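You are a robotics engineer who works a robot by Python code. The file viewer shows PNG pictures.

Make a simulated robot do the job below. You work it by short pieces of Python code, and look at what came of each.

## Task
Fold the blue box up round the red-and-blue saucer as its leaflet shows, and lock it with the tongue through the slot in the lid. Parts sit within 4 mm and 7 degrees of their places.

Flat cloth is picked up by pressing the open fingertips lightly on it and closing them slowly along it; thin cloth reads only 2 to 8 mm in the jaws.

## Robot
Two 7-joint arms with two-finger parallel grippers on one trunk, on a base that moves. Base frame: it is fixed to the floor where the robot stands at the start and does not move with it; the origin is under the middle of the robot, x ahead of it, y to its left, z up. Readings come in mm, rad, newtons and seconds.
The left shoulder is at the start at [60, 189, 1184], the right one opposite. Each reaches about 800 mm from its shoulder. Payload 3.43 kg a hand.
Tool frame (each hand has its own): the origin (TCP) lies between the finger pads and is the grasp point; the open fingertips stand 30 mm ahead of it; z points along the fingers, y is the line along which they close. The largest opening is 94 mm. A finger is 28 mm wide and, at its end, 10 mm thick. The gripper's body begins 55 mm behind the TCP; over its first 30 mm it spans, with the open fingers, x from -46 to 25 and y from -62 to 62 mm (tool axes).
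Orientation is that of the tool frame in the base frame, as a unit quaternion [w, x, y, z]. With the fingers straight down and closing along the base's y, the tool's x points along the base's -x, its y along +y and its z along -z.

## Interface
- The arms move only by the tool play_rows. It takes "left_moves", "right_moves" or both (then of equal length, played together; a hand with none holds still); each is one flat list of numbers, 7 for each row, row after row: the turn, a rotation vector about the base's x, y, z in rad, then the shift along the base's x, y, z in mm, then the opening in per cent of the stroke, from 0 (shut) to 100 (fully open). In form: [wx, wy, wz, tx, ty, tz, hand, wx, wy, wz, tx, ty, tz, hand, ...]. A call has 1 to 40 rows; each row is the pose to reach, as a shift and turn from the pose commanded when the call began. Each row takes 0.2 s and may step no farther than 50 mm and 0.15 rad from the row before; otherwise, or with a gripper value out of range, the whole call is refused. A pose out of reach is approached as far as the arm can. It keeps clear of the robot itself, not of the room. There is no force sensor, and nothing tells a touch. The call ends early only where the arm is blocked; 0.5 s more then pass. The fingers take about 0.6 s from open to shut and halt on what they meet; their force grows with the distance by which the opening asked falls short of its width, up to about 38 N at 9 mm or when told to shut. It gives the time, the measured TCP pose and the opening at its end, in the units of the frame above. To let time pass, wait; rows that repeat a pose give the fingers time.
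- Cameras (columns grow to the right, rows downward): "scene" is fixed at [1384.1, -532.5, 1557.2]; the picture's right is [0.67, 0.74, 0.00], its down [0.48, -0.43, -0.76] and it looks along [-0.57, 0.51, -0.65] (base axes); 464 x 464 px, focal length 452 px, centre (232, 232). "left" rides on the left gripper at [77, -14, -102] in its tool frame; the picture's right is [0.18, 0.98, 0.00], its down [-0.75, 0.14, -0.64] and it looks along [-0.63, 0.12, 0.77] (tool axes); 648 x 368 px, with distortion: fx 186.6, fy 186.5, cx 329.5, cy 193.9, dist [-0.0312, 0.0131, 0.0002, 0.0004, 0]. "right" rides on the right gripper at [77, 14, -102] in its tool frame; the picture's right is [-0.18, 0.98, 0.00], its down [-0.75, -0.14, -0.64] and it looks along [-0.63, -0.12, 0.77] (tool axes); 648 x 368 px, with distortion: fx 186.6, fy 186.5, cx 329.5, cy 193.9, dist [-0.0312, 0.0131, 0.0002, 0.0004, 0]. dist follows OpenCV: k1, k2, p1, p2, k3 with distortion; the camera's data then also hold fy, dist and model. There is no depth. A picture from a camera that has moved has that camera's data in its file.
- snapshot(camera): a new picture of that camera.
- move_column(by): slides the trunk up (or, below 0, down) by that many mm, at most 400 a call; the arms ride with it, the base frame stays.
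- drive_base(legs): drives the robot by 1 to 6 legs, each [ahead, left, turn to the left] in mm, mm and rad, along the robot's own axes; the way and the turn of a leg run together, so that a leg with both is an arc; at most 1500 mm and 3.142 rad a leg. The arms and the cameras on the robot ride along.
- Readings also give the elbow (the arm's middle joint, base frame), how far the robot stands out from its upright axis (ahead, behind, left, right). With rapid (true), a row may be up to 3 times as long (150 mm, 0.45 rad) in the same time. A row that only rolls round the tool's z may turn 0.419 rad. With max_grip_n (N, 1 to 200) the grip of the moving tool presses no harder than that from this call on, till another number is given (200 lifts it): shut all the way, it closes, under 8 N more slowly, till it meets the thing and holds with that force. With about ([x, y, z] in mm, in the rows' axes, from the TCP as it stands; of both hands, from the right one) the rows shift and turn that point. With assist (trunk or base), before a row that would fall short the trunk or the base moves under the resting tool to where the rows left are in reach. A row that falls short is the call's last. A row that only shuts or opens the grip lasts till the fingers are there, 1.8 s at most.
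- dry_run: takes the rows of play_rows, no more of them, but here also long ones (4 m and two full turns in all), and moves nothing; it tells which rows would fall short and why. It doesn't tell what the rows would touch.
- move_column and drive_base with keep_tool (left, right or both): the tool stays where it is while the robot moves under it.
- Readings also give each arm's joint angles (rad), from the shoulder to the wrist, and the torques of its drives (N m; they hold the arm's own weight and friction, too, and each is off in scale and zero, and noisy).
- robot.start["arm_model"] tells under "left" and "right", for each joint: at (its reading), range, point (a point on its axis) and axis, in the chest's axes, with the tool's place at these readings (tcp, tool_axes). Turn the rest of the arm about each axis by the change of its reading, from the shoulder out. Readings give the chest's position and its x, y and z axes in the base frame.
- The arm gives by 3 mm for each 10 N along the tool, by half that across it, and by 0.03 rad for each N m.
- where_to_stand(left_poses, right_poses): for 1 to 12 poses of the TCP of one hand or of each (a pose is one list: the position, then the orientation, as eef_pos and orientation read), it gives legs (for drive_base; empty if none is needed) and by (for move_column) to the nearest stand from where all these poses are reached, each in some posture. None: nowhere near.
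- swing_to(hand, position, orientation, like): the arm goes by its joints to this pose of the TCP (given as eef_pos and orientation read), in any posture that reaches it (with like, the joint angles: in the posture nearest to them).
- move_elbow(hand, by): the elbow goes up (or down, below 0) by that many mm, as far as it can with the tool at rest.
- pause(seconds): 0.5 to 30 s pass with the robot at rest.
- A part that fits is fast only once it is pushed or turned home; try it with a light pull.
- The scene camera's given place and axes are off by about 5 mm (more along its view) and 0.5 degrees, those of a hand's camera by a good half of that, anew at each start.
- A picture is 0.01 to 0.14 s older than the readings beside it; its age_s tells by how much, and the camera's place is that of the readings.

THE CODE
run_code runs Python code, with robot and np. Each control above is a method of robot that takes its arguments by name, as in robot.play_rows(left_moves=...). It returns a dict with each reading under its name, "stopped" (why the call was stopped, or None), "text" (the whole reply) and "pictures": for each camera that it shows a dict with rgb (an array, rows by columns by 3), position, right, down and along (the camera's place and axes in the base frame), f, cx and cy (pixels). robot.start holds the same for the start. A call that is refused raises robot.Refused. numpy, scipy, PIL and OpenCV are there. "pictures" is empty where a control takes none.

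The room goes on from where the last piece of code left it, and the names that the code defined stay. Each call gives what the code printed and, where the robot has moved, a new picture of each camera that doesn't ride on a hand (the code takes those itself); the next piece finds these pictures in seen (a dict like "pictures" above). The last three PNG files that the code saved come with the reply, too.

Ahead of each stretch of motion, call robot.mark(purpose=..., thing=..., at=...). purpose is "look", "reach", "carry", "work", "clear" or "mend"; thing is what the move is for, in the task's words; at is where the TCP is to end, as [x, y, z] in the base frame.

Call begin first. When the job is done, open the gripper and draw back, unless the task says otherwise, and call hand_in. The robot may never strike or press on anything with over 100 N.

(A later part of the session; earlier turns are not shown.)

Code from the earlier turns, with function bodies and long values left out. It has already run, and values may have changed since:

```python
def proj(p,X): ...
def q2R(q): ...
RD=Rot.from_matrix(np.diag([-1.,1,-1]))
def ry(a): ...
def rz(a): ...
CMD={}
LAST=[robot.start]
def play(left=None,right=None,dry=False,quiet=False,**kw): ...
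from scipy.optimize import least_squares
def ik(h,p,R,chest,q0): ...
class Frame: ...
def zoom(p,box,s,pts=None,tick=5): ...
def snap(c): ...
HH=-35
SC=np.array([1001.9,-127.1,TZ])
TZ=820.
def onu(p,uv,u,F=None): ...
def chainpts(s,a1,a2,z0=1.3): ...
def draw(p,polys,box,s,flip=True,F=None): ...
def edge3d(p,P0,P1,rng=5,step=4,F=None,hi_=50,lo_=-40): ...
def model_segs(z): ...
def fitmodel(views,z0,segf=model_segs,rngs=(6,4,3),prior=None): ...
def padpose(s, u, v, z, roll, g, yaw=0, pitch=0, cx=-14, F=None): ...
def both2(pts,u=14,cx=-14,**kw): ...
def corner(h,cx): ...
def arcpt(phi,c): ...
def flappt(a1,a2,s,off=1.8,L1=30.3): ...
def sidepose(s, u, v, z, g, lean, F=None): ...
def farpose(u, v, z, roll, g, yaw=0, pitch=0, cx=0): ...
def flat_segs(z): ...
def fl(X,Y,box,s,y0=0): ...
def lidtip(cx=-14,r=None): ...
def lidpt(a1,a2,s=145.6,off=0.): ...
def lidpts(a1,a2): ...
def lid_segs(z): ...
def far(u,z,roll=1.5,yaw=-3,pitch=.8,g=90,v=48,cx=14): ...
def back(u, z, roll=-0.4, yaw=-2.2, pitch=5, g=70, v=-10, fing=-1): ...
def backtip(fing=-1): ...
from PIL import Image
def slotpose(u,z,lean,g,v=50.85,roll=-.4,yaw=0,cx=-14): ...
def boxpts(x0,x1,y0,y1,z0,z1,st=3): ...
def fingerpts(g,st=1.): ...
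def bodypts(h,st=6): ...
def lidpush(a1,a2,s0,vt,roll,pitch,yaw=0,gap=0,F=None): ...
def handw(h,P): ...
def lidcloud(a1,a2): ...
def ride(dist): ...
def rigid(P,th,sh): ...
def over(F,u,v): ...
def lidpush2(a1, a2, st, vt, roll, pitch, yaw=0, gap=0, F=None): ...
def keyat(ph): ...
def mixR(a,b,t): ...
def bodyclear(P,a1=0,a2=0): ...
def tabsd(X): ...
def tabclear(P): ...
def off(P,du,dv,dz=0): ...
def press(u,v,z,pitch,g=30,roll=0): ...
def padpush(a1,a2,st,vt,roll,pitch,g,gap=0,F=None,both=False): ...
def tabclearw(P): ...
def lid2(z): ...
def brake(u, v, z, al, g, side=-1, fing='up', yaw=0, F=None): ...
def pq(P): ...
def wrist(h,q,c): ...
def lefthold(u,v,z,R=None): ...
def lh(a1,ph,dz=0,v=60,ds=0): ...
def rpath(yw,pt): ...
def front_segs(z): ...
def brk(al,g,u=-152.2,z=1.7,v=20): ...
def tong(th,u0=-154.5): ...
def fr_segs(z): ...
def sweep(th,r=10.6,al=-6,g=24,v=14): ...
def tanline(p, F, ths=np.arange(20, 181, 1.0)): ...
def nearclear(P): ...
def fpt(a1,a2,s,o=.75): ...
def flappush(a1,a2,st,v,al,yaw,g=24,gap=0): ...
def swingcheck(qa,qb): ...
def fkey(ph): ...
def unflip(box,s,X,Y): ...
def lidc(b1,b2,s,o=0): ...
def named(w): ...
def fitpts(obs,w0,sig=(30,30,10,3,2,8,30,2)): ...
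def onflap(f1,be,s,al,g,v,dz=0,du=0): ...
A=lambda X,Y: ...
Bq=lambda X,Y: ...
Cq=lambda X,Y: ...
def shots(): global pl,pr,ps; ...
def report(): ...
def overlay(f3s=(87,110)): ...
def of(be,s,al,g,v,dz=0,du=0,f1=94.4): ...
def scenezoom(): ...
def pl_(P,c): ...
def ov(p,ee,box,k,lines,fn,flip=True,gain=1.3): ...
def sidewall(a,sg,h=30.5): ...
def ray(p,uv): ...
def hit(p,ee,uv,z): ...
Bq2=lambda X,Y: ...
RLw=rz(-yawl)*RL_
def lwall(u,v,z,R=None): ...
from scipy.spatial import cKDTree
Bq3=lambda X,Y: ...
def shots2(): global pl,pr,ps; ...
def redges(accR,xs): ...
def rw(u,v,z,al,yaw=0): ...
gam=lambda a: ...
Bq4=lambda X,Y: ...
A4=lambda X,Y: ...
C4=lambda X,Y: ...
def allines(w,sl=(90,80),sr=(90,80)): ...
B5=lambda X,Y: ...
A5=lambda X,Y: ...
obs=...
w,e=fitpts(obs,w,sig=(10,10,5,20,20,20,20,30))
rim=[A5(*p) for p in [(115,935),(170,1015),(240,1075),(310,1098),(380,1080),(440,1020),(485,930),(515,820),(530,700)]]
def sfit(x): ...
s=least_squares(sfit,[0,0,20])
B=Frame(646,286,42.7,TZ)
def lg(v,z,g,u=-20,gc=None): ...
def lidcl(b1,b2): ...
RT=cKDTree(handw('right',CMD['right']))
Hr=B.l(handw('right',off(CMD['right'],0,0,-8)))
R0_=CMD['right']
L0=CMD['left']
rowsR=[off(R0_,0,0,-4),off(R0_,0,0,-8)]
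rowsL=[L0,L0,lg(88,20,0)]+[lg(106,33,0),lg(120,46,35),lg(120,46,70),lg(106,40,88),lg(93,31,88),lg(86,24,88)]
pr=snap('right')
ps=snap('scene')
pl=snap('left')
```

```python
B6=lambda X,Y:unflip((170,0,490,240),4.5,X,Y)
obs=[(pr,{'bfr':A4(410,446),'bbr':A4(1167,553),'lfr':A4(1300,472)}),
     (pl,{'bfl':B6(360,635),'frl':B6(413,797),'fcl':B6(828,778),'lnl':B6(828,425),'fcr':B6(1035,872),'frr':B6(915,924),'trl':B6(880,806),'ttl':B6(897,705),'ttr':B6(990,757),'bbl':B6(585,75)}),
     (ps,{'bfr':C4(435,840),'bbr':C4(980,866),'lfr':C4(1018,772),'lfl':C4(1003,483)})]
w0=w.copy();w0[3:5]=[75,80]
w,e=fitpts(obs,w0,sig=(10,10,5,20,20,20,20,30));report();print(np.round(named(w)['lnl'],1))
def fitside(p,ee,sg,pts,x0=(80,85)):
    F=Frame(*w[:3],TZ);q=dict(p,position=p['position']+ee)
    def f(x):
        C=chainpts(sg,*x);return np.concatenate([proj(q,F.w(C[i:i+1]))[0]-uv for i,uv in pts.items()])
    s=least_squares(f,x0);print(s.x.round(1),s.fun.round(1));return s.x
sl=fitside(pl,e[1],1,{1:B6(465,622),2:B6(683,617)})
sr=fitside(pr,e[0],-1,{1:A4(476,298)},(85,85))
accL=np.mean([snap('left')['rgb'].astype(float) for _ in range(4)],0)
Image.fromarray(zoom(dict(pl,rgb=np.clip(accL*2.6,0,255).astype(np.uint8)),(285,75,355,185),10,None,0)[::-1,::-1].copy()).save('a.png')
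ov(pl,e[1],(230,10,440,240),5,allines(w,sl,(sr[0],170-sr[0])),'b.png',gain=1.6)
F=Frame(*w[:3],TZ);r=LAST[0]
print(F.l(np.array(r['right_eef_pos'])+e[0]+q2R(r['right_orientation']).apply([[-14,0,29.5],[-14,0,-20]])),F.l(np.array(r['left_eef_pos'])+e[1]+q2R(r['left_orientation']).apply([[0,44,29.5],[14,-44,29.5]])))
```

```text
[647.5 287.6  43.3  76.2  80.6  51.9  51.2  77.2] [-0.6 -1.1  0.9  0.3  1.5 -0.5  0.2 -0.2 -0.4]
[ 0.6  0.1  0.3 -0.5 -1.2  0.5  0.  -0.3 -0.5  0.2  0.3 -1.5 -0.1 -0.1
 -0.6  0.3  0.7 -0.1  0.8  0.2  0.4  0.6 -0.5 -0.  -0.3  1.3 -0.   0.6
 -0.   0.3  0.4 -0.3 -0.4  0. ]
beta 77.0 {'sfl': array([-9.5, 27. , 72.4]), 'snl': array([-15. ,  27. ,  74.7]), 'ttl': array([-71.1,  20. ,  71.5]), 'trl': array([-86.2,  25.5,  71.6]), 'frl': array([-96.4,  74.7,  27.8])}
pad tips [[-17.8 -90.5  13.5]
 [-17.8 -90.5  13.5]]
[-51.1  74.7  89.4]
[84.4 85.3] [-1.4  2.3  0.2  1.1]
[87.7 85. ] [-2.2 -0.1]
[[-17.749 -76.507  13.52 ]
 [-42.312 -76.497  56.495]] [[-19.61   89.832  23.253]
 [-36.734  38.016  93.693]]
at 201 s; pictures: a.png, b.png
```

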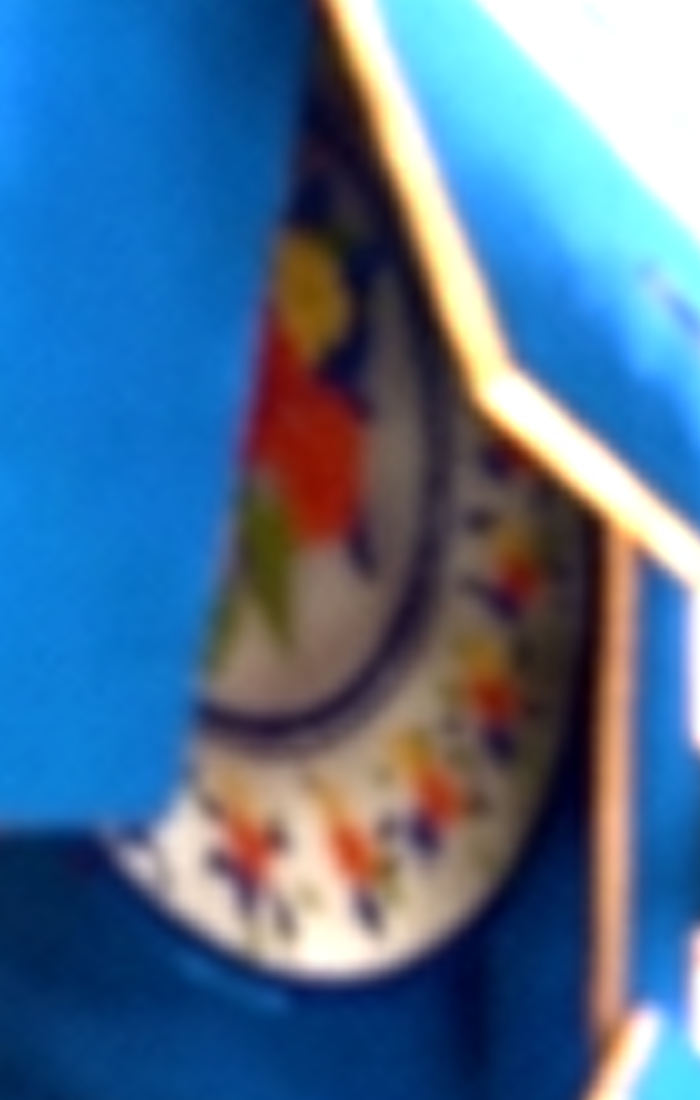

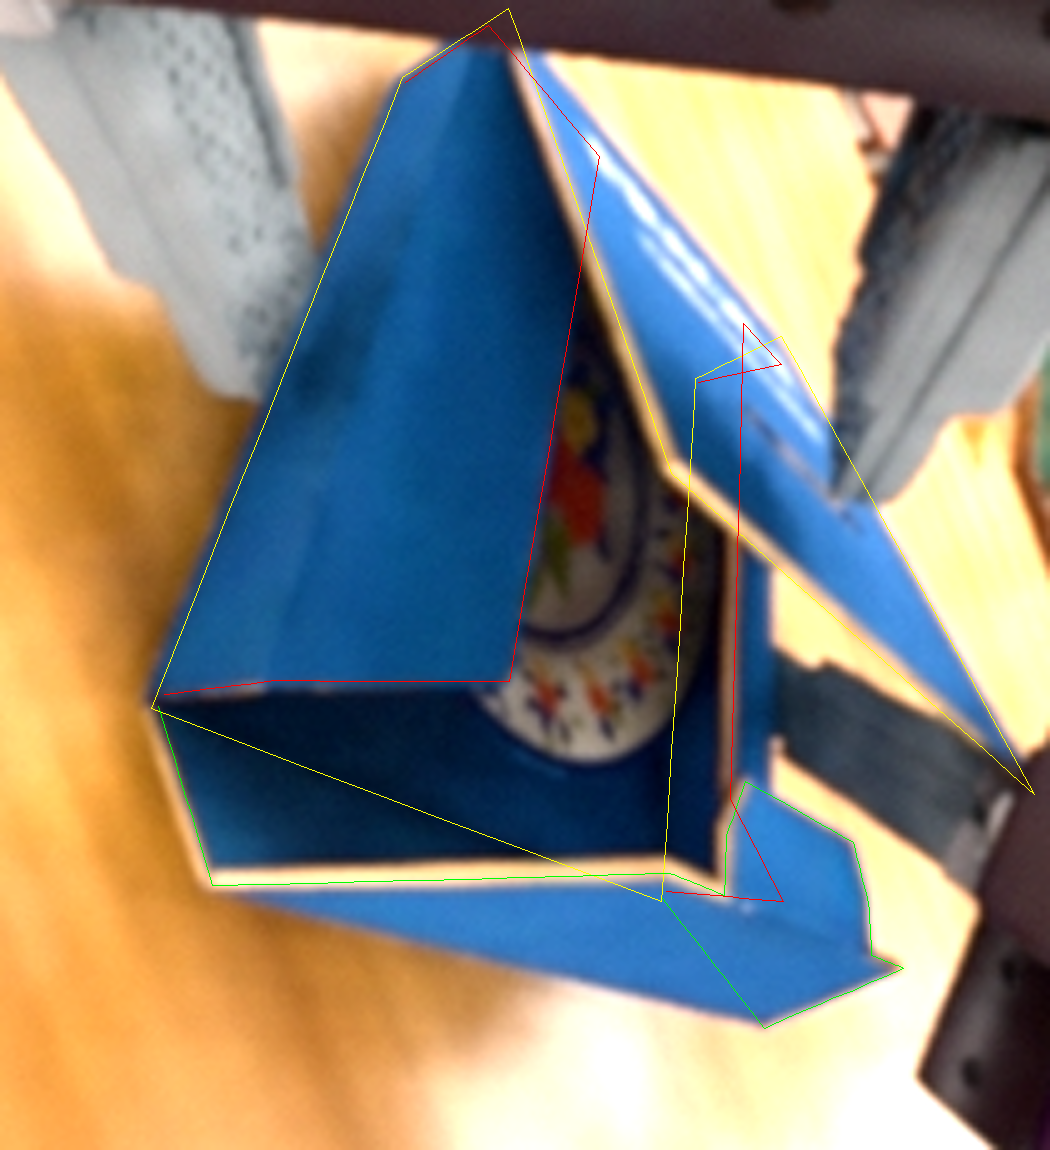

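```python
r=LAST[0];Rn=q2R(r['left_orientation']);pn=np.array(r['left_eef_pos']);Ro=q2R([0.179,-0.319,0.834,-0.414]);po=np.array([560.6,347.7,853.2]);dR=Ro*Rn.inv()
plo=dict(pl,position=po+dR.apply(pl['position']-pn),right=dR.apply(pl['right']),down=dR.apply(pl['down']),along=dR.apply(pl['along']))
A7=lambda X,Y:unflip((285,75,355,185),10,X,Y)
v2=[A7(*p) for p in [(105,835),(160,900),(250,962),(330,984),(410,965),(480,905),(540,795),(570,690),(583,590)]]
v1=[A5(*p) for p in [(135,915),(190,985),(250,1030),(305,1048),(370,1025),(430,965),(470,880),(492,760),(497,660)]]
wn=w.copy()
def sfit(x):
    global w
    w=np.r_[646,286,42.7,wn[3:]];P1=hit(plo,np.array([.3,.7,-.1]),v1,x[2])[:,:2];w=wn;P2=hit(pl,e[1],v2,x[2])[:,:2]
    return np.linalg.norm(np.vstack([P1,P2])-x[:2],axis=1)-x[3]
s=least_squares(sfit,[0,0,18,65]);print(s.x.round(1),s.fun.round(1))
for R__ in (64,65,66):
    s=least_squares(lambda x:sfit(np.r_[x,R__]),[0,0,18]);print(R__,s.x.round(1),np.std(s.fun).round(2))
w=wn
```

```text
[ 1.3  4.5 20.3 64.2] [ 0.1  0.4  0.2 -0.1 -1.1 -1.1 -0.2  0.3  0.7 -0.6 -0.1  0.2  0.8  0.8
  0.5 -0.2 -0.3 -0.2]
64 [ 1.1  4.4 20.3] 0.54
65 [ 2.1  4.7 20.2] 0.55
66 [ 3.2  5.1 20.1] 0.6
at 201 s; pictures: none, as the robot has not moved
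```

```python
for k_,v__ in list(globals().items()):
    if k_.startswith('_'): continue
    x_=getattr(v__,'x',None) if type(v__).__name__=='OptimizeResult' else (v__ if isinstance(v__,np.ndarray) else None)
    if x_ is not None and x_.size<=8 and x_.dtype.kind=='f' and x_.size>=3: print(k_,np.round(x_.ravel(),2))
```

```text
ey [-0.47 -0.17 -0.87]
uv [327.2   77.02 315.05 118.15]
qL [ 0.04  0.7  -0.18  2.17  0.18  0.49  0.22]
c2 [663. 117. 850.]
d2 [ 0.44 -0.9   0.  ]
o [614.36 264.31 820.  ]
C [570.88 236.93 820.  ]
tp [-0.27  0.89 -0.79]
s [ 3.16  5.13 20.1 ]
s2 [1001.94 -127.12  836.65   68.05]
Z [0. 0. 1.]
SC [1001.9 -127.1  818.8]
T [-59.95  26.2   34.66]
s3 [1004.61 -128.83  837.25]
tipw [955.52 -97.78 828.18]
T2 [960.12 -97.85 826.6 ]
s4 [1005.94 -128.05  864.81    0.12    0.17]
l2v [0.9  0.44 0.  ]
ctr [665.16 120.03 819.8 ]
p_touch [628.81 188.64 872.3 ]
s5 [666.95 116.45 858.73   0.2    0.1 ]
qn [ 1.18  0.52  0.89  1.19  1.18  0.88 -1.1 ]
qt [-1.03  0.59  0.92  1.58  0.85 -1.05 -1.61]
z8 [651.12 143.37  25.59   1.07  -0.74   0.25   0.08]
z11 [650.73 143.18  25.34   7.02   6.27   7.65   5.65]
z12 [652.37 141.19  25.29   0.51  -0.69   0.03  -0.17]
z15 [650.76 141.43  25.78  -0.02   1.67   7.71   3.7 ]
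z16 [649.8  145.88  25.6    0.62   0.76   1.33   0.89]
z17 [649.57 146.54  25.58   1.14  -0.15   1.64  -1.96]
z18 [648.5  147.13  25.62   0.13   1.65   7.24   5.23]
z19 [648.89 147.45  25.55  -0.04   1.7    9.51  53.87]
z20 [648.36 146.62  25.31  -0.2    1.97  93.97  50.37]
za [648.53 146.73  25.41   0.1    1.77  95.72  63.65]
z21 [650.09 146.67  25.89  -1.55   3.73  -1.83  97.3 ]
z22 [649.74 146.83  25.82  -1.21   2.88  17.07  47.22]
z23 [649.5  145.89  25.71  -1.41   3.29  75.86  50.92]
z24 [649.68 146.44  25.63  -0.1    1.31  87.56  48.3 ]
z25 [649.01 147.22  25.75   2.8   12.57  89.59  45.5 ]
z26 [647.34 148.1   25.84  22.42  80.95  89.83  43.86]
z27 [647.86 149.09  25.41  96.85  50.56  81.26  45.44]
qR [-0.55  0.8   0.34  1.26  0.1   0.74 -1.55]
z28 [643.73 156.31  25.72 123.89  89.    47.63  46.73]
zb [643.22 156.69  25.55]
zb2 [634.89 152.13  25.93]
z34 [642.04 156.63  25.7   -0.1    0.39]
z36 [639.57 154.82  25.88   1.5    1.66]
z37 [638.78 154.71  25.92  -0.13   0.56]
z38 [635.03 153.15  25.85   0.15  -0.23]
z40 [634.9  152.07  25.75  -0.64   1.01]
z42 [634.48 151.7   25.96  -0.8    1.41]
P0_ [ 461.8  263.8 1111.7]
p1 [709.96 381.83 850.98]
q0 [-0.45  1.34  0.29  0.54  0.32  0.5  -2.11]
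cn [825.3 378.5 820. ]
TD [-0.11  0.99  0.  ]
p_ [437.89 184.08 899.38]
pL [584.75 329.89 881.76]
pR [566.  236.1 882.3]
pLd [761.5 285.5 849.9]
TA [0.99 0.11 0.  ]
SH [-21.77  14.68   0.  ]
out [-0.09  1.    0.  ]
p0 [618.8 138.9 872.3]
q00 [ 1.14  0.94  0.85  0.9   1.51  0.76 -1.38]
EA [728.61 447.95 820.  ]
EB [649.68 439.87 820.  ]
V_ [-0.68  0.74  0.  ]
U_ [0.74 0.68 0.  ]
piv [582.49 311.93 852.8 ]
w [647.45 287.56  43.31  76.22  80.64  51.86  51.18  77.24]
tq0 [ 0.41 -9.52 -6.85 -1.7   0.04 -0.85  0.1 ]
Pm [575.83 261.5  896.27]
w0 [645.97 285.98  42.7   75.    80.    52.7   49.5   78.8 ]
ql [ 1.21  0.5   0.49  2.04 -1.88 -0.76  1.66]
qr [-0.35  0.6   1.6   0.07  1.21  0.28 -3.02]
M [ 0.99 -0.14  0.14  0.99]
cL [15.31 60.98 73.3 ]
NA [500.8 100.  820. ]
NB [478.4 300.  820. ]
cm [-58.83  31.55  43.31]
w_prev [621.2  268.55  42.57  92.45  87.76  93.97  56.35  87.  ]
ww [630.09 272.61  40.98  92.22  88.14  85.27  77.48  97.  ]
xl [-1.    0.05 -0.03]
U0 [-15.57  50.6   49.44]
e2 [-1.04  0.34  0.3   1.29 -0.3   0.87]
pn [571.3 335.  896.6]
po [560.6 347.7 853.2]
wn [647.45 287.56  43.31  76.22  80.64  51.86  51.18  77.24]
at 201 s; pictures: none, as the robot has not moved
```

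```python
B=Frame(647.5,287.6,43.3,TZ);RLw=rz(.6)*RLw
def lg(v,z,g,u=-20,gc=None): return (B.w(u,v,z)-RLw.apply([0,g/2,29.5]),RLw,g if gc is None else gc)
P=CMD['left'];print(B.l(P[0]+P[1].apply([0,44,29.5])))
spec=[(85,23,80,-10,88),(83,22,70,-2,74),(81,22,62,-2,66),(79,22,55,-5,58),(78,22,48,-9,50),(77,22,42,-12,42),(73,22,42,-12,42),(69,22,42,-12,42),(65,22,42,-12,42)]
rowsL=[lg(*s_) for s_ in spec]
RT=cKDTree(handw('right',CMD['right']))
for Q in rowsL: print(B.l(Q[0]+Q[1].apply([[0,Q[2]/2,29.5],[14,-Q[2]/2,29.5]])).round(1).ravel(),round(RT.query(handw('left',Q))[0].min()),round(B.l(handw('left',Q))[:,2].min()))
r=play(rowsL,None,dry=True)
if 'every row' in r['text']:
    robot.mark(purpose='mend',thing='left side wall',at=list(rowsL[-1][0]))
    r=play(rowsL,None)
def shots3():
    global pr,ps,pl
    pr=snap('right');ps=snap('scene');pl=snap('left')
    Image.fromarray(zoom(dict(pl,rgb=gam(pl['rgb'])),(170,0,490,240),4.5,None,0)[::-1,::-1].copy()).save('b.png')
    Image.fromarray(zoom(dict(pr,rgb=gam(pr['rgb'])),(230,130,480,260),5.5,None,0)[::-1,::-1].copy()).save('a.png')
    Image.fromarray(zoom(ps,(200,110,320,215),10,None,0)).save('c.png')
shots3()
```

```text
[-21.287  86.069  24.   ]
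[ -9.9  87.4  19.8 -26.1  35.6  90.5] 74 11
[ -1.9  84.2  20.4 -17.8  40.6  79.8] 81 12
[ -1.9  82.2  20.4 -17.6  43.3  73.3] 85 12
[ -5.   79.9  20.8 -20.4  45.7  67.2] 89 12
[ -9.   78.6  21.2 -24.2  49.2  61.2] 93 13
[-12.   77.   22.  -27.1  52.3  55.5] 97 13
[-12.   73.   22.  -27.1  48.3  55.5] 93 13
[-12.   69.   22.  -27.1  44.3  55.5] 90 13
[-12.   65.   22.  -27.1  40.3  55.5] 86 13
every row is in reach
left pos [582.3 334.8 876.3] err [-3.1  0.6 -0. ] rot err [ 0.   0.3 -0. ] w 42.3 q [ 0.47  0.95  0.51  1.39 -1.49 -0.88  1.9 ]
t 202.9 stopped None
at 203 s; pictures: scene, b.png, a.png, c.png
```

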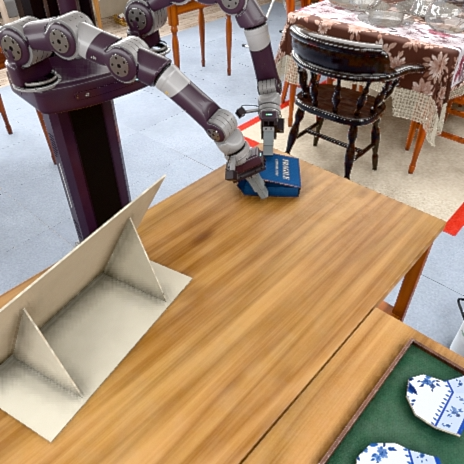

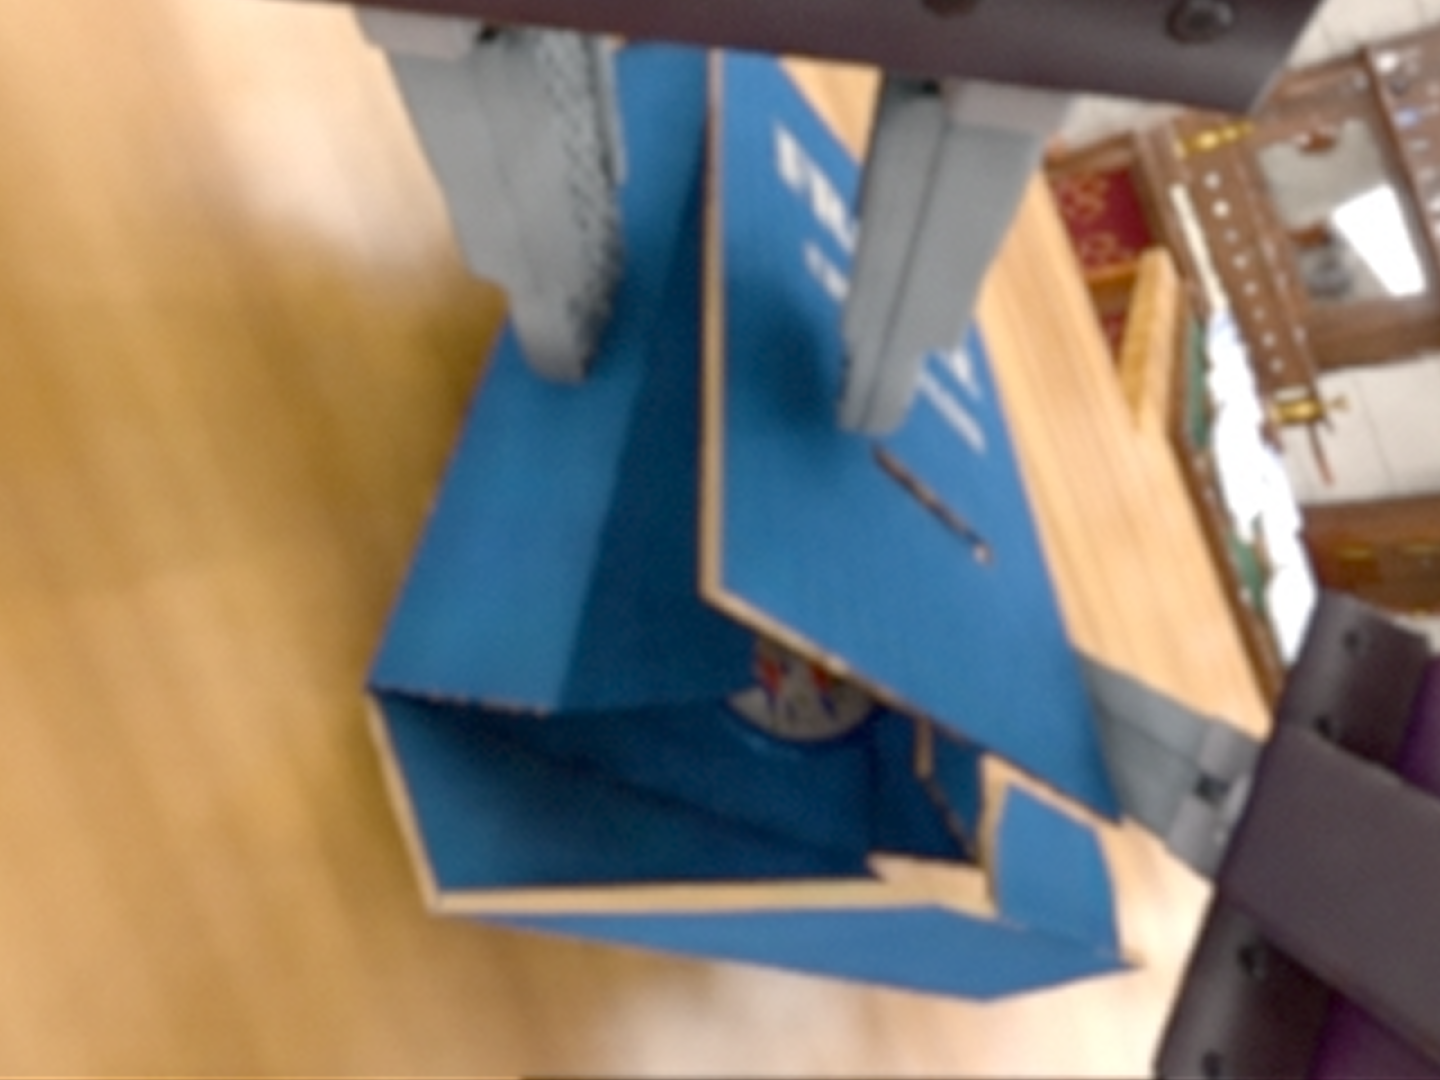

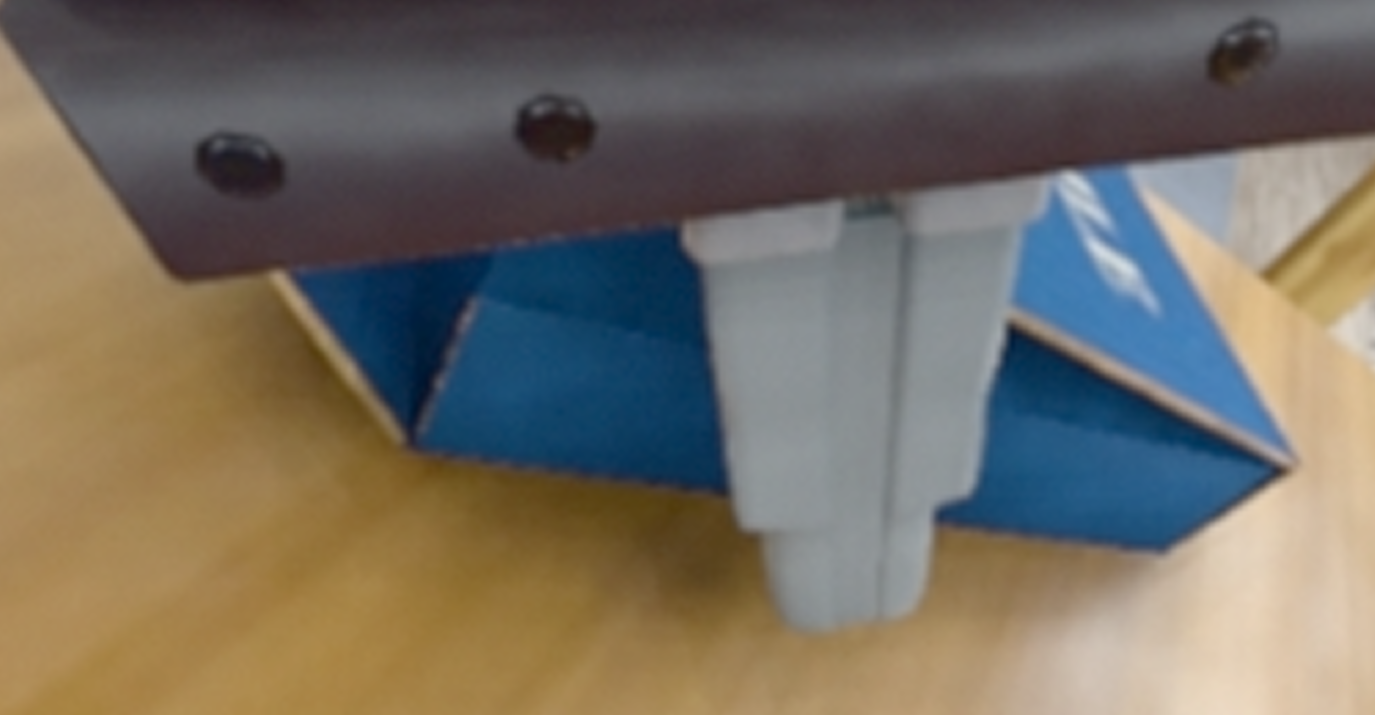

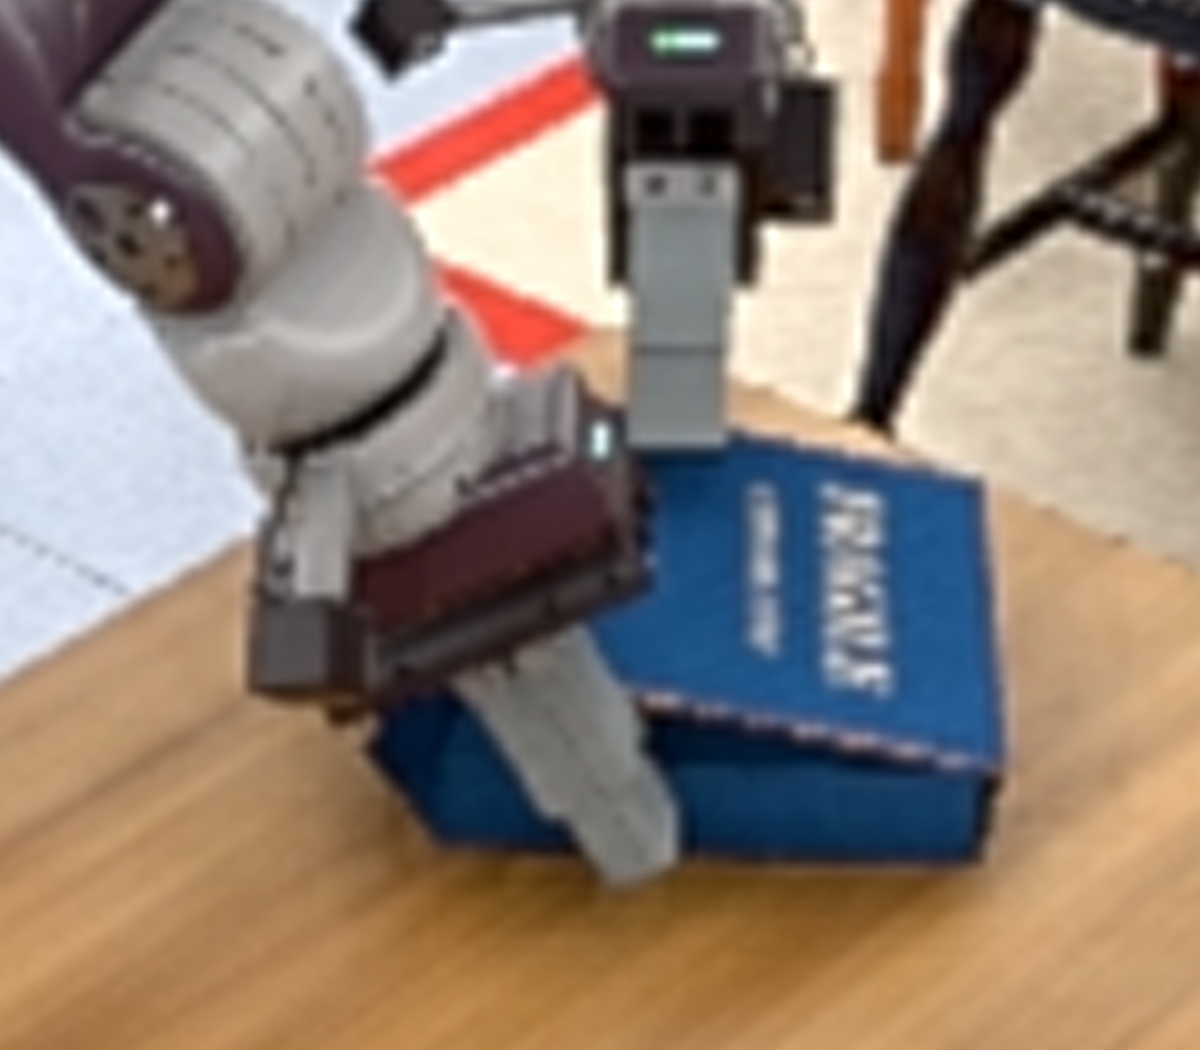

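```python
obs=[(pr,{'bfr':A4(410,446),'bbr':A4(1165,551),'lfr':A4(1298,462)}),
     (pl,{'bfl':B6(368,690),'frl':B6(432,906),'fcl':B6(935,892),'lnl':B6(708,595),'fcr':B6(1142,965),'frr':B6(985,1002),'sfl':B6(878,445),'lnr':B6(1122,828)}),
     (ps,{'bfr':C4(435,843),'bbr':C4(980,864),'lfr':C4(1003,768),'lfl':C4(983,483)})]
w0=w.copy();w0[3:5]=[85,83]
w,e=fitpts(obs,w0,sig=(5,5,3,20,20,5,5,1));report();print(np.round(named(w)['lnl'],1))
sl=fitside(pl,e[1],1,{1:B6(555,711)},(105,70));sr=fitside(pr,e[0],-1,{1:A4(476,296)},(88,85))
accL=np.mean([snap('left')['rgb'].astype(float) for _ in range(4)],0)
Image.fromarray(zoom(dict(pl,rgb=np.clip(accL*2.6,0,255).astype(np.uint8)),(280,60,345,110),15,None,0)[::-1,::-1].copy()).save('a.png')
F=Frame(*w[:3],TZ);r=LAST[0]
print(F.l(np.array(r['right_eef_pos'])+e[0]+q2R(r['right_orientation']).apply([[-14,0,29.5],[-14,0,-20]])),F.l(np.array(r['left_eef_pos'])+e[1]+q2R(r['left_orientation']).apply([[0,21,29.5],[14,-21,29.5]])))
def rwr(u,v,z,al,rho,yaw=0):
    R=B.R*rz(yaw)*ry(-al)*rz(90)*RD*ry(-rho)
    return (B.w(u,v,z)-R.apply([-14,0,29.5]),R,0)
print(B.l(CMD['right'][0]+CMD['right'][1].apply([-14,0,29.5])),(B.R.inv()*rwr(0,0,0,35,18)[1]).as_matrix().round(2))
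for al,yaw in ((30,0),(36,0),(36,5),(42,5)):
    Q=rwr(-12,-66,26,al,18,yaw);q_,er=ik('right',Q[0],Q[1],r['chest position']+[0.011],np.array(r['right_joint angles']));print(al,yaw,q_.round(2),round(er,1),B.l(handw('right',Q))[:,2].min().round(1))
```

```text
[647.7 287.5  43.8  84.2  85.1  50.7  52.2  77.2] [-0.6 -1.4  0.2  0.   1.1  0.3  0.5  0.2 -0.2]
[ 0.6 -0.  -0.5 -0.4  0.   0.4  0.1  0.3 -0.  -0.1 -0.1 -0.3 -0.7 -0.1
 -0.6  0.8  0.8 -0.1  1.7  1.7  0.4 -0.9  0.1  0.5  0.2  0.6  0.3 -0.3
 -0.2 -0.5]
beta 77.1 {'sfl': array([-20.5,  27. ,  52.3]), 'snl': array([-26.3,  27. ,  53.4]), 'ttl': array([-71.8,  20. ,  71.1]), 'trl': array([-86.9,  25.5,  71.1]), 'frl': array([-96.9,  74.7,  27.4])}
pad tips [[-19.7 -92.2  13.1]
 [-19.7 -92.2  13.1]]
[-64.8  74.7  59.9]
[108.2  70. ] [-2.   3.3]
[88.2 85. ] [-2.2 -0.1]
[[-19.521 -78.197  13.14 ]
 [-44.17  -78.038  56.066]] [[-12.748  68.757  22.203]
 [-27.904  44.015  55.642]]
[-18.239 -76.029  13.   ] [[ 0.18 -0.82  0.55]
 [-0.95  0.    0.31]
 [-0.25 -0.57 -0.78]]
30 0 [-0.36  1.8  -0.21  0.34  0.62  0.92 -2.36] 9.0 13.5
36 0 [-0.34  1.68 -0.01  0.33  0.76  0.83 -2.52] 0.0 13.1
36 5 [-0.33  1.82 -0.21  0.34  0.75  0.91 -2.57] 6.9 13.1
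42 5 [-0.31  1.72  0.    0.28  0.89  0.86 -2.73] 0.0 12.9
at 203 s; pictures: a.png
```

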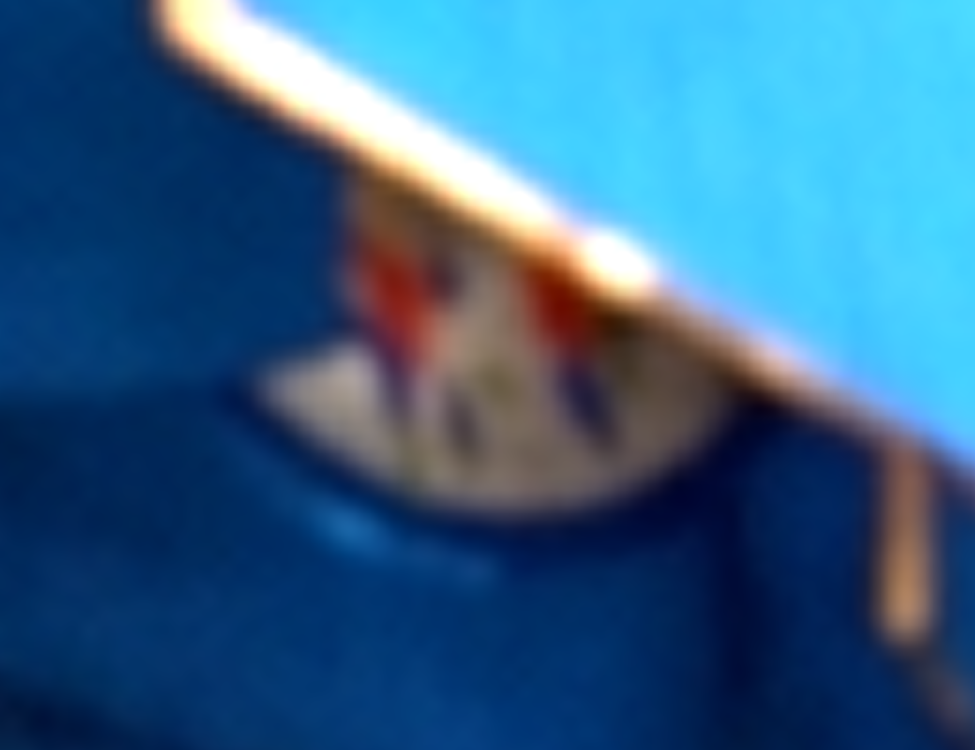

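```python
B=Frame(647.7,287.5,43.8,TZ);r=LAST[0];ch=r['chest position']+[0.011];qr0=np.array(r['right_joint angles'])
K=cKDTree(lidcl(84.2,85.1));Kf=cKDTree(np.array([(fpt(50.7,52.2,s_,0)[0],v_,fpt(50.7,52.2,s_,0)[1]) for s_ in np.arange(0,45,2.) for v_ in np.linspace(-1,1,50)*(74.7-s_*34.7/44.9)]))
for al in (36,42,48):
  for rho in (10,13,16):
    for yaw in (0,6):
        Q=rwr(-17,-69,27,al,rho,yaw);q_,er=ik('right',Q[0],Q[1],ch,qr0);H=B.l(handw('right',Q))
        cpt=B.l(Q[0]+Q[1].apply([[-14,8,29.5],[-14,-8,29.5]]))
        print(al,rho,yaw,q_.round(2),round(er,1),'minz',H[:,2].min().round(1),'lid',K.query(H)[0].min().round(1),'flap',Kf.query(H)[0].min().round(1),cpt.round(1).ravel())
```

```text
36 10 0 [-0.38  1.35  0.36  0.42  0.74  0.6  -2.55] 0.0 minz 17.2 lid 0.3 flap 17.1 [-23.5 -69.   22.3 -10.5 -69.   31.7]
36 10 6 [-0.36  1.48  0.22  0.38  0.72  0.72 -2.61] 0.0 minz 17.2 lid 0.6 flap 23.1 [-23.4 -69.7  22.3 -10.6 -68.3  31.7]
36 13 0 [-0.36  1.43  0.28  0.39  0.76  0.68 -2.57] 0.0 minz 16.0 lid 0.5 flap 20.7 [-23.5 -69.   22.3 -10.5 -69.   31.7]
36 13 6 [-0.34  1.62  0.06  0.34  0.72  0.82 -2.59] 0.0 minz 16.0 lid 0.2 flap 26.7 [-23.4 -69.7  22.3 -10.6 -68.3  31.7]
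36 16 0 [-0.34  1.53  0.17  0.36  0.77  0.77 -2.57] 0.0 minz 14.9 lid 1.0 flap 24.1 [-23.5 -69.   22.3 -10.5 -69.   31.7]
36 16 6 [-0.33  1.82 -0.21  0.34  0.72  0.91 -2.57] 3.1 minz 14.9 lid 1.3 flap 30.0 [-23.4 -69.7  22.3 -10.6 -68.3  31.7]
42 10 0 [-0.36  1.27  0.65  0.2   0.89  0.56 -2.7 ] 0.0 minz 16.7 lid 0.5 flap 14.6 [-22.9 -69.   21.6 -11.1 -69.   32.4]
42 10 6 [-0.34  1.38  0.49  0.23  0.89  0.67 -2.78] 0.0 minz 16.7 lid 1.1 flap 20.5 [-22.9 -69.6  21.6 -11.1 -68.4  32.4]
42 13 0 [-0.35  1.34  0.56  0.21  0.92  0.63 -2.73] 0.0 minz 15.6 lid 0.8 flap 18.1 [-22.9 -69.   21.6 -11.1 -69.   32.4]
42 13 6 [-0.33  1.47  0.36  0.24  0.9   0.75 -2.78] 0.0 minz 15.6 lid 1.5 flap 23.8 [-22.9 -69.6  21.6 -11.1 -68.4  32.4]
42 16 0 [-0.33  1.42  0.45  0.23  0.93  0.71 -2.74] 0.0 minz 14.6 lid 1.6 flap 21.3 [-22.9 -69.   21.6 -11.1 -69.   32.4]
42 16 6 [-0.31  1.6   0.18  0.26  0.89  0.83 -2.77] 0.0 minz 14.6 lid 1.8 flap 27.0 [-22.9 -69.6  21.6 -11.1 -68.4  32.4]
48 10 0 [-0.35  1.25  0.82  0.05  1.08  0.54 -2.89] 0.0 minz 16.3 lid 0.8 flap 12.7 [-22.4 -69.   21.1 -11.6 -69.   32.9]
48 10 6 [-0.33  1.36  0.68  0.05  1.04  0.66 -2.92] 0.0 minz 16.3 lid 0.8 flap 18.2 [-22.3 -69.6  21.1 -11.7 -68.4  32.9]
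48 13 0 [-0.33  1.32  0.74  0.05  1.08  0.61 -2.89] 0.0 minz 15.4 lid 0.6 flap 15.9 [-22.4 -69.   21.1 -11.6 -69.   32.9]
48 13 6 [-0.31  1.44  0.56  0.05  1.03  0.73 -2.91] 0.0 minz 15.4 lid 1.0 flap 21.2 [-22.3 -69.6  21.1 -11.7 -68.4  32.9]
48 16 0 [-0.32  1.39  0.64  0.05  1.07  0.69 -2.89] 0.0 minz 14.4 lid 1.0 flap 18.7 [-22.4 -69.   21.1 -11.6 -69.   32.9]
48 16 6 [-0.29  1.55  0.41  0.07  1.02  0.81 -2.89] 0.0 minz 14.4 lid 1.7 flap 23.9 [-22.3 -69.6  21.1 -11.7 -68.4  32.9]
at 203 s; pictures: none, as the robot has not moved
```

```python
RLw=rz(.5)*RLw
rowsR=[rwr(-19.5,-77,17.5,31.5,5),rwr(-22,-76,22.5,33,10),rwr(-24,-74,27,35,15),rwr(-24,-70.3,27,35,15),rwr(-24,-66.6,27,35,15)]
rowsL=[lg(70,19.5,47,-12,42),lg(74,17,53,-11,50),lg(74,14.5,58,-10,58),lg(73,14.5,58,-10),lg(72.5,14.5,58,-10)]
r=play(rowsL,rowsR,dry=True)
if 'every row' in r['text']:
    robot.mark(purpose='mend',thing='right side wall',at=list(rowsR[-1][0]))
    r=play(rowsL,rowsR)
    shots3()
```

```text
every row is in reach
left pos [582.6 338.1 875.7] err [-2.   1.2  0.4] rot err [0.1 0.3 0.2] w 58.0 q [ 0.47  0.95  0.51  1.39 -1.48 -0.88  1.89]
right pos [681.5 196.5 867.8] err [ 0.7 -1.2  0.4] rot err [ 0.1 -0.1 -0. ] w 0.0 q [-0.34  1.38  0.3   0.46  0.8   0.7  -2.62]
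t 204.4 stopped None
at 204 s; pictures: scene, b.png, a.png, c.png
```

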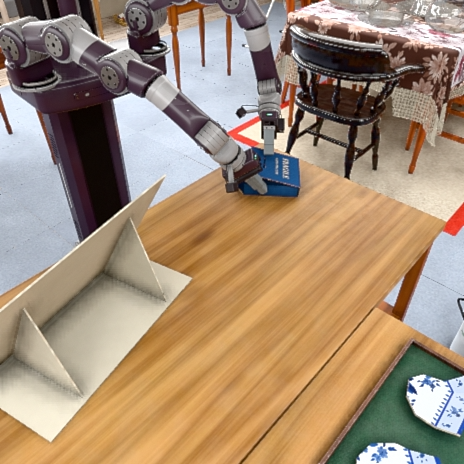

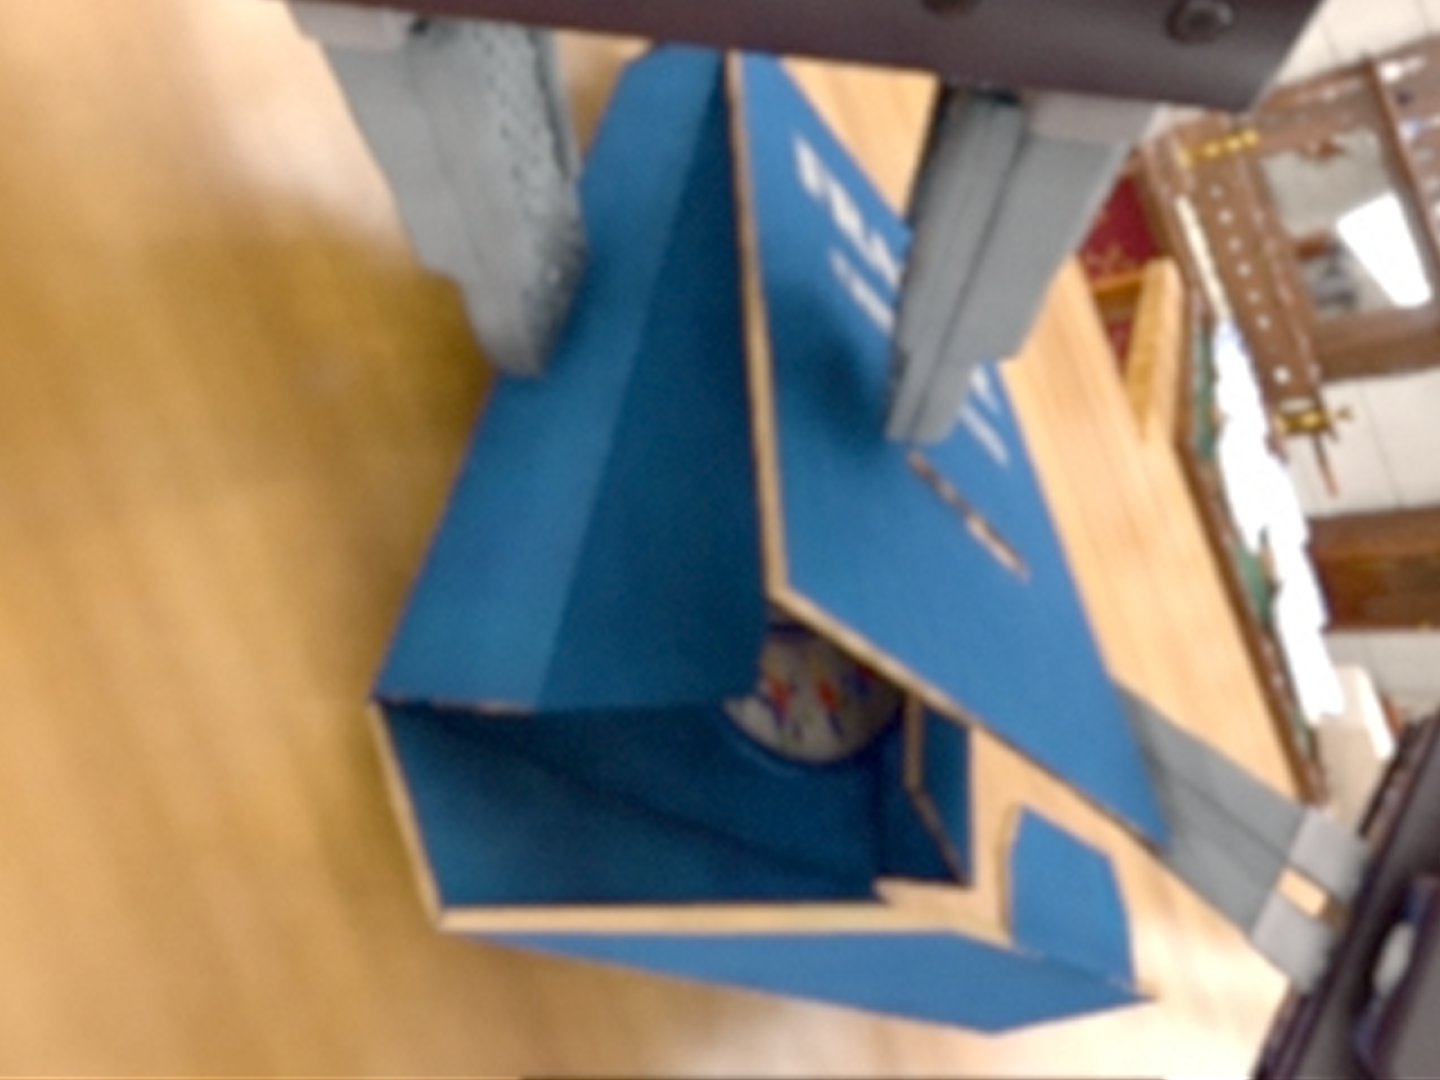

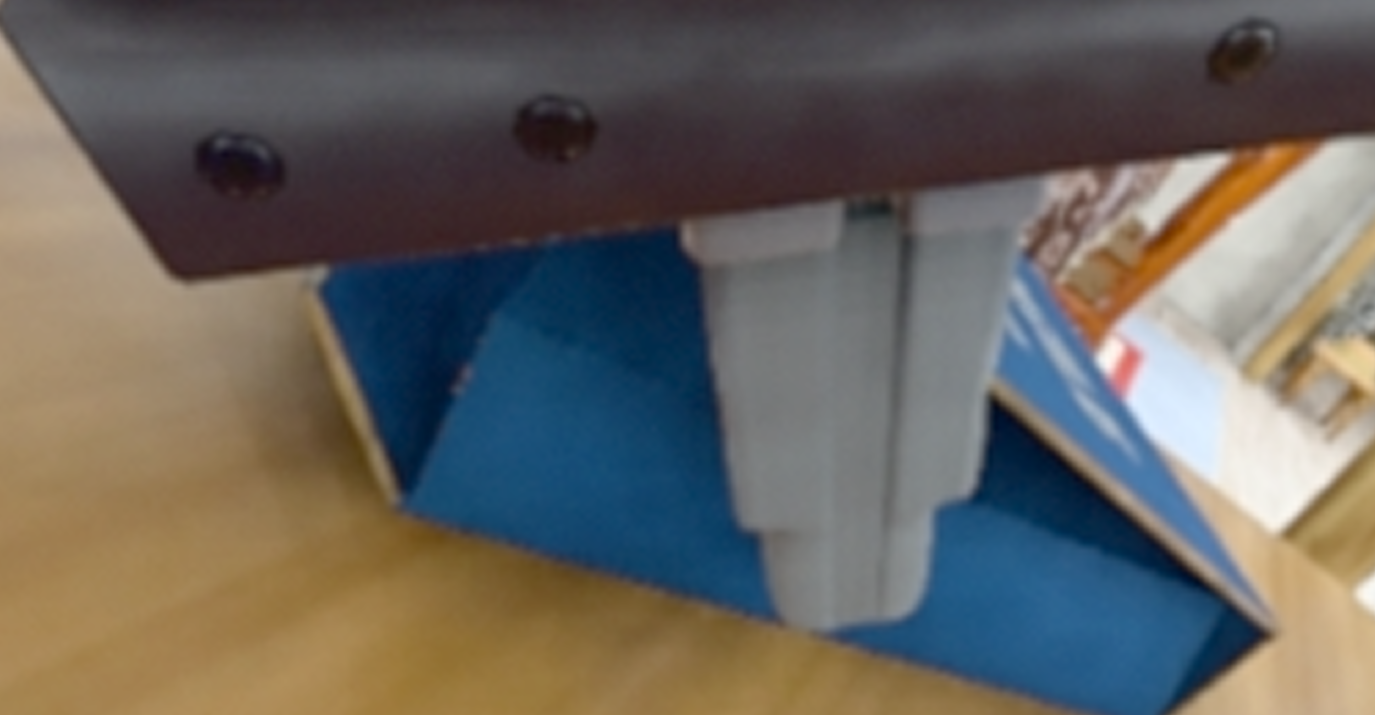

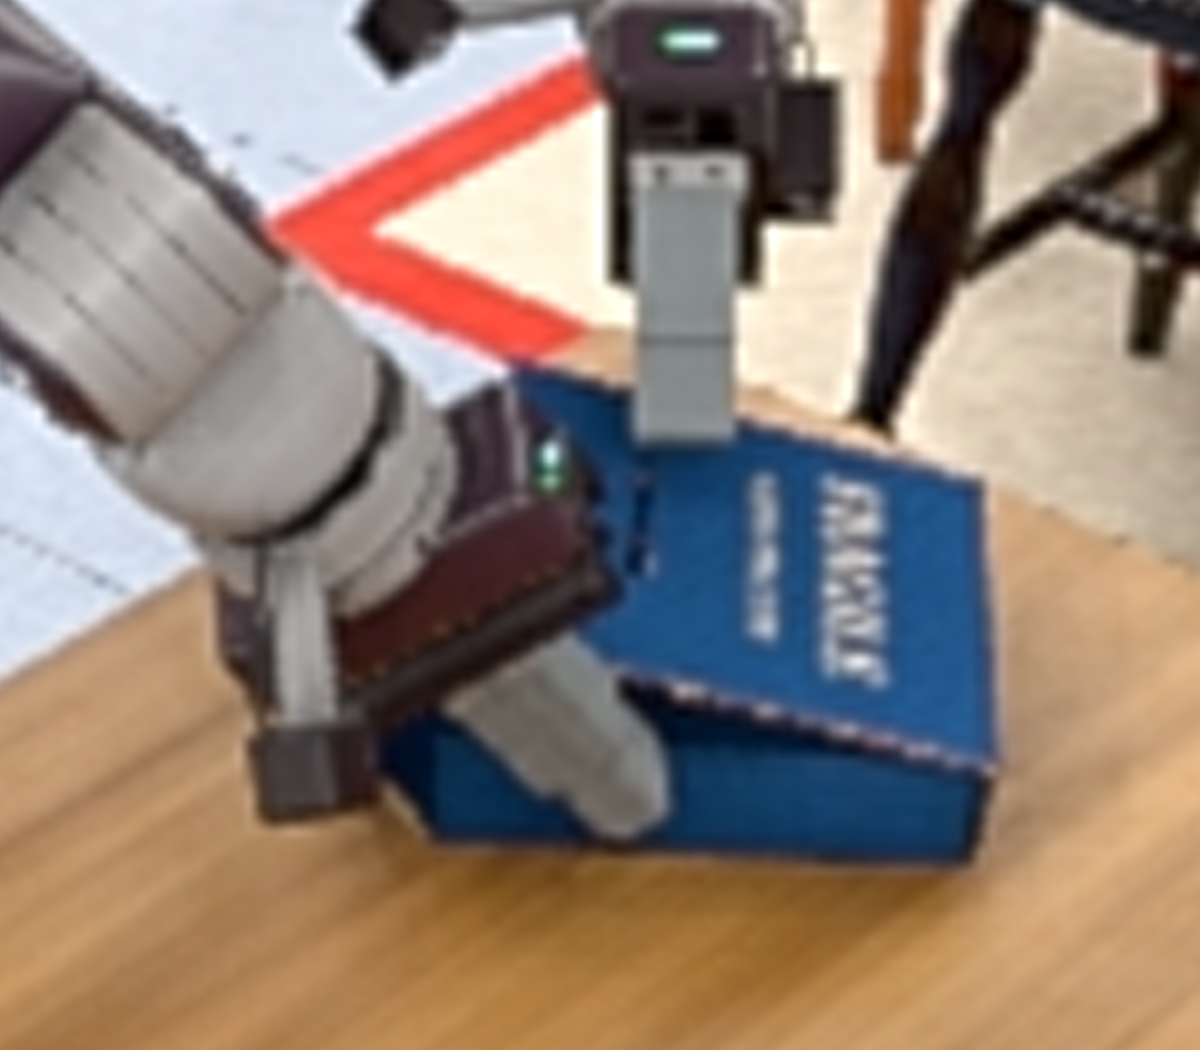

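```python
obs=[(pr,{'bfr':A4(402,510),'frr':A4(308,288),'lfr':A4(1275,628)}),
     (pl,{'bfl':B6(372,700),'frl':B6(440,922),'fcl':B6(950,916),'lnl':B6(775,595),'fcr':B6(1158,997),'frr':B6(995,1036),'sfl':B6(912,452),'lnr':B6(1168,855),'bbl':B6(625,66)}),
     (ps,{'bfr':C4(428,840),'bbr':C4(972,864),'lfr':C4(996,768),'lfl':C4(983,483)})]
w0=w.copy()
w,e=fitpts(obs,w0,sig=(5,5,3,20,20,5,5,1));report();print(np.round(named(w)['lnl'],1))
sl=fitside(pl,e[1],1,{1:B6(535,710)},(100,70));sr=fitside(pr,e[0],-1,{1:A4(497,312),4:A4(1225,603)},(105,70))
F=Frame(*w[:3],TZ);r=LAST[0]
print(F.l(np.array(r['right_eef_pos'])+e[0]+q2R(r['right_orientation']).apply([[-14,8,29.5]])),F.l(np.array(r['left_eef_pos'])+e[1]+q2R(r['left_orientation']).apply([[0,29,29.5],[14,-29,29.5]])))
accL=np.mean([snap('left')['rgb'].astype(float) for _ in range(4)],0)
Image.fromarray(zoom(dict(pl,rgb=np.clip(accL*3,0,255).astype(np.uint8)),(275,55,340,110),15,None,0)[::-1,::-1].copy()).save('a.png')
```

```text
[646.2 287.   42.9  84.1  82.2  51.9  51.1  77.2] [-0.3 -1.2  0.1  0.1  1.3 -0.2  0.3 -0.  -0.3]
[ 0.7  0.5  0.  -0.5 -0.7  0.2 -0.1 -0.6  0.1  0.2  0.  -0.3 -0.6 -0.2
 -0.2  0.5  1.3  0.1  1.3  1.2  0.3 -0.9 -1.1  1.6  0.   0.3  0.1  0.6
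  0.1 -0.2 -0.1 -0.3]
beta 77.0 {'sfl': array([-19.3,  27. ,  57.4]), 'snl': array([-25.1,  27. ,  58.8]), 'ttl': array([-71.2,  20. ,  71.5]), 'trl': array([-86.3,  25.5,  71.6]), 'frl': array([-96.4,  74.7,  27.8])}
pad tips [[-20.6 -83.1  24.6]
 [-20.6 -83.1  24.6]]
[-63.2  74.7  67.3]
[94.6 70. ] [-1.3  2.8]
[106.2  70. ] [-1.3 -0.1 -0.5  0.8]
[[-29.441 -69.671  22.994]] [[ -9.41   75.046  14.697]
 [-24.116  40.375  60.974]]
at 204 s; pictures: a.png
```

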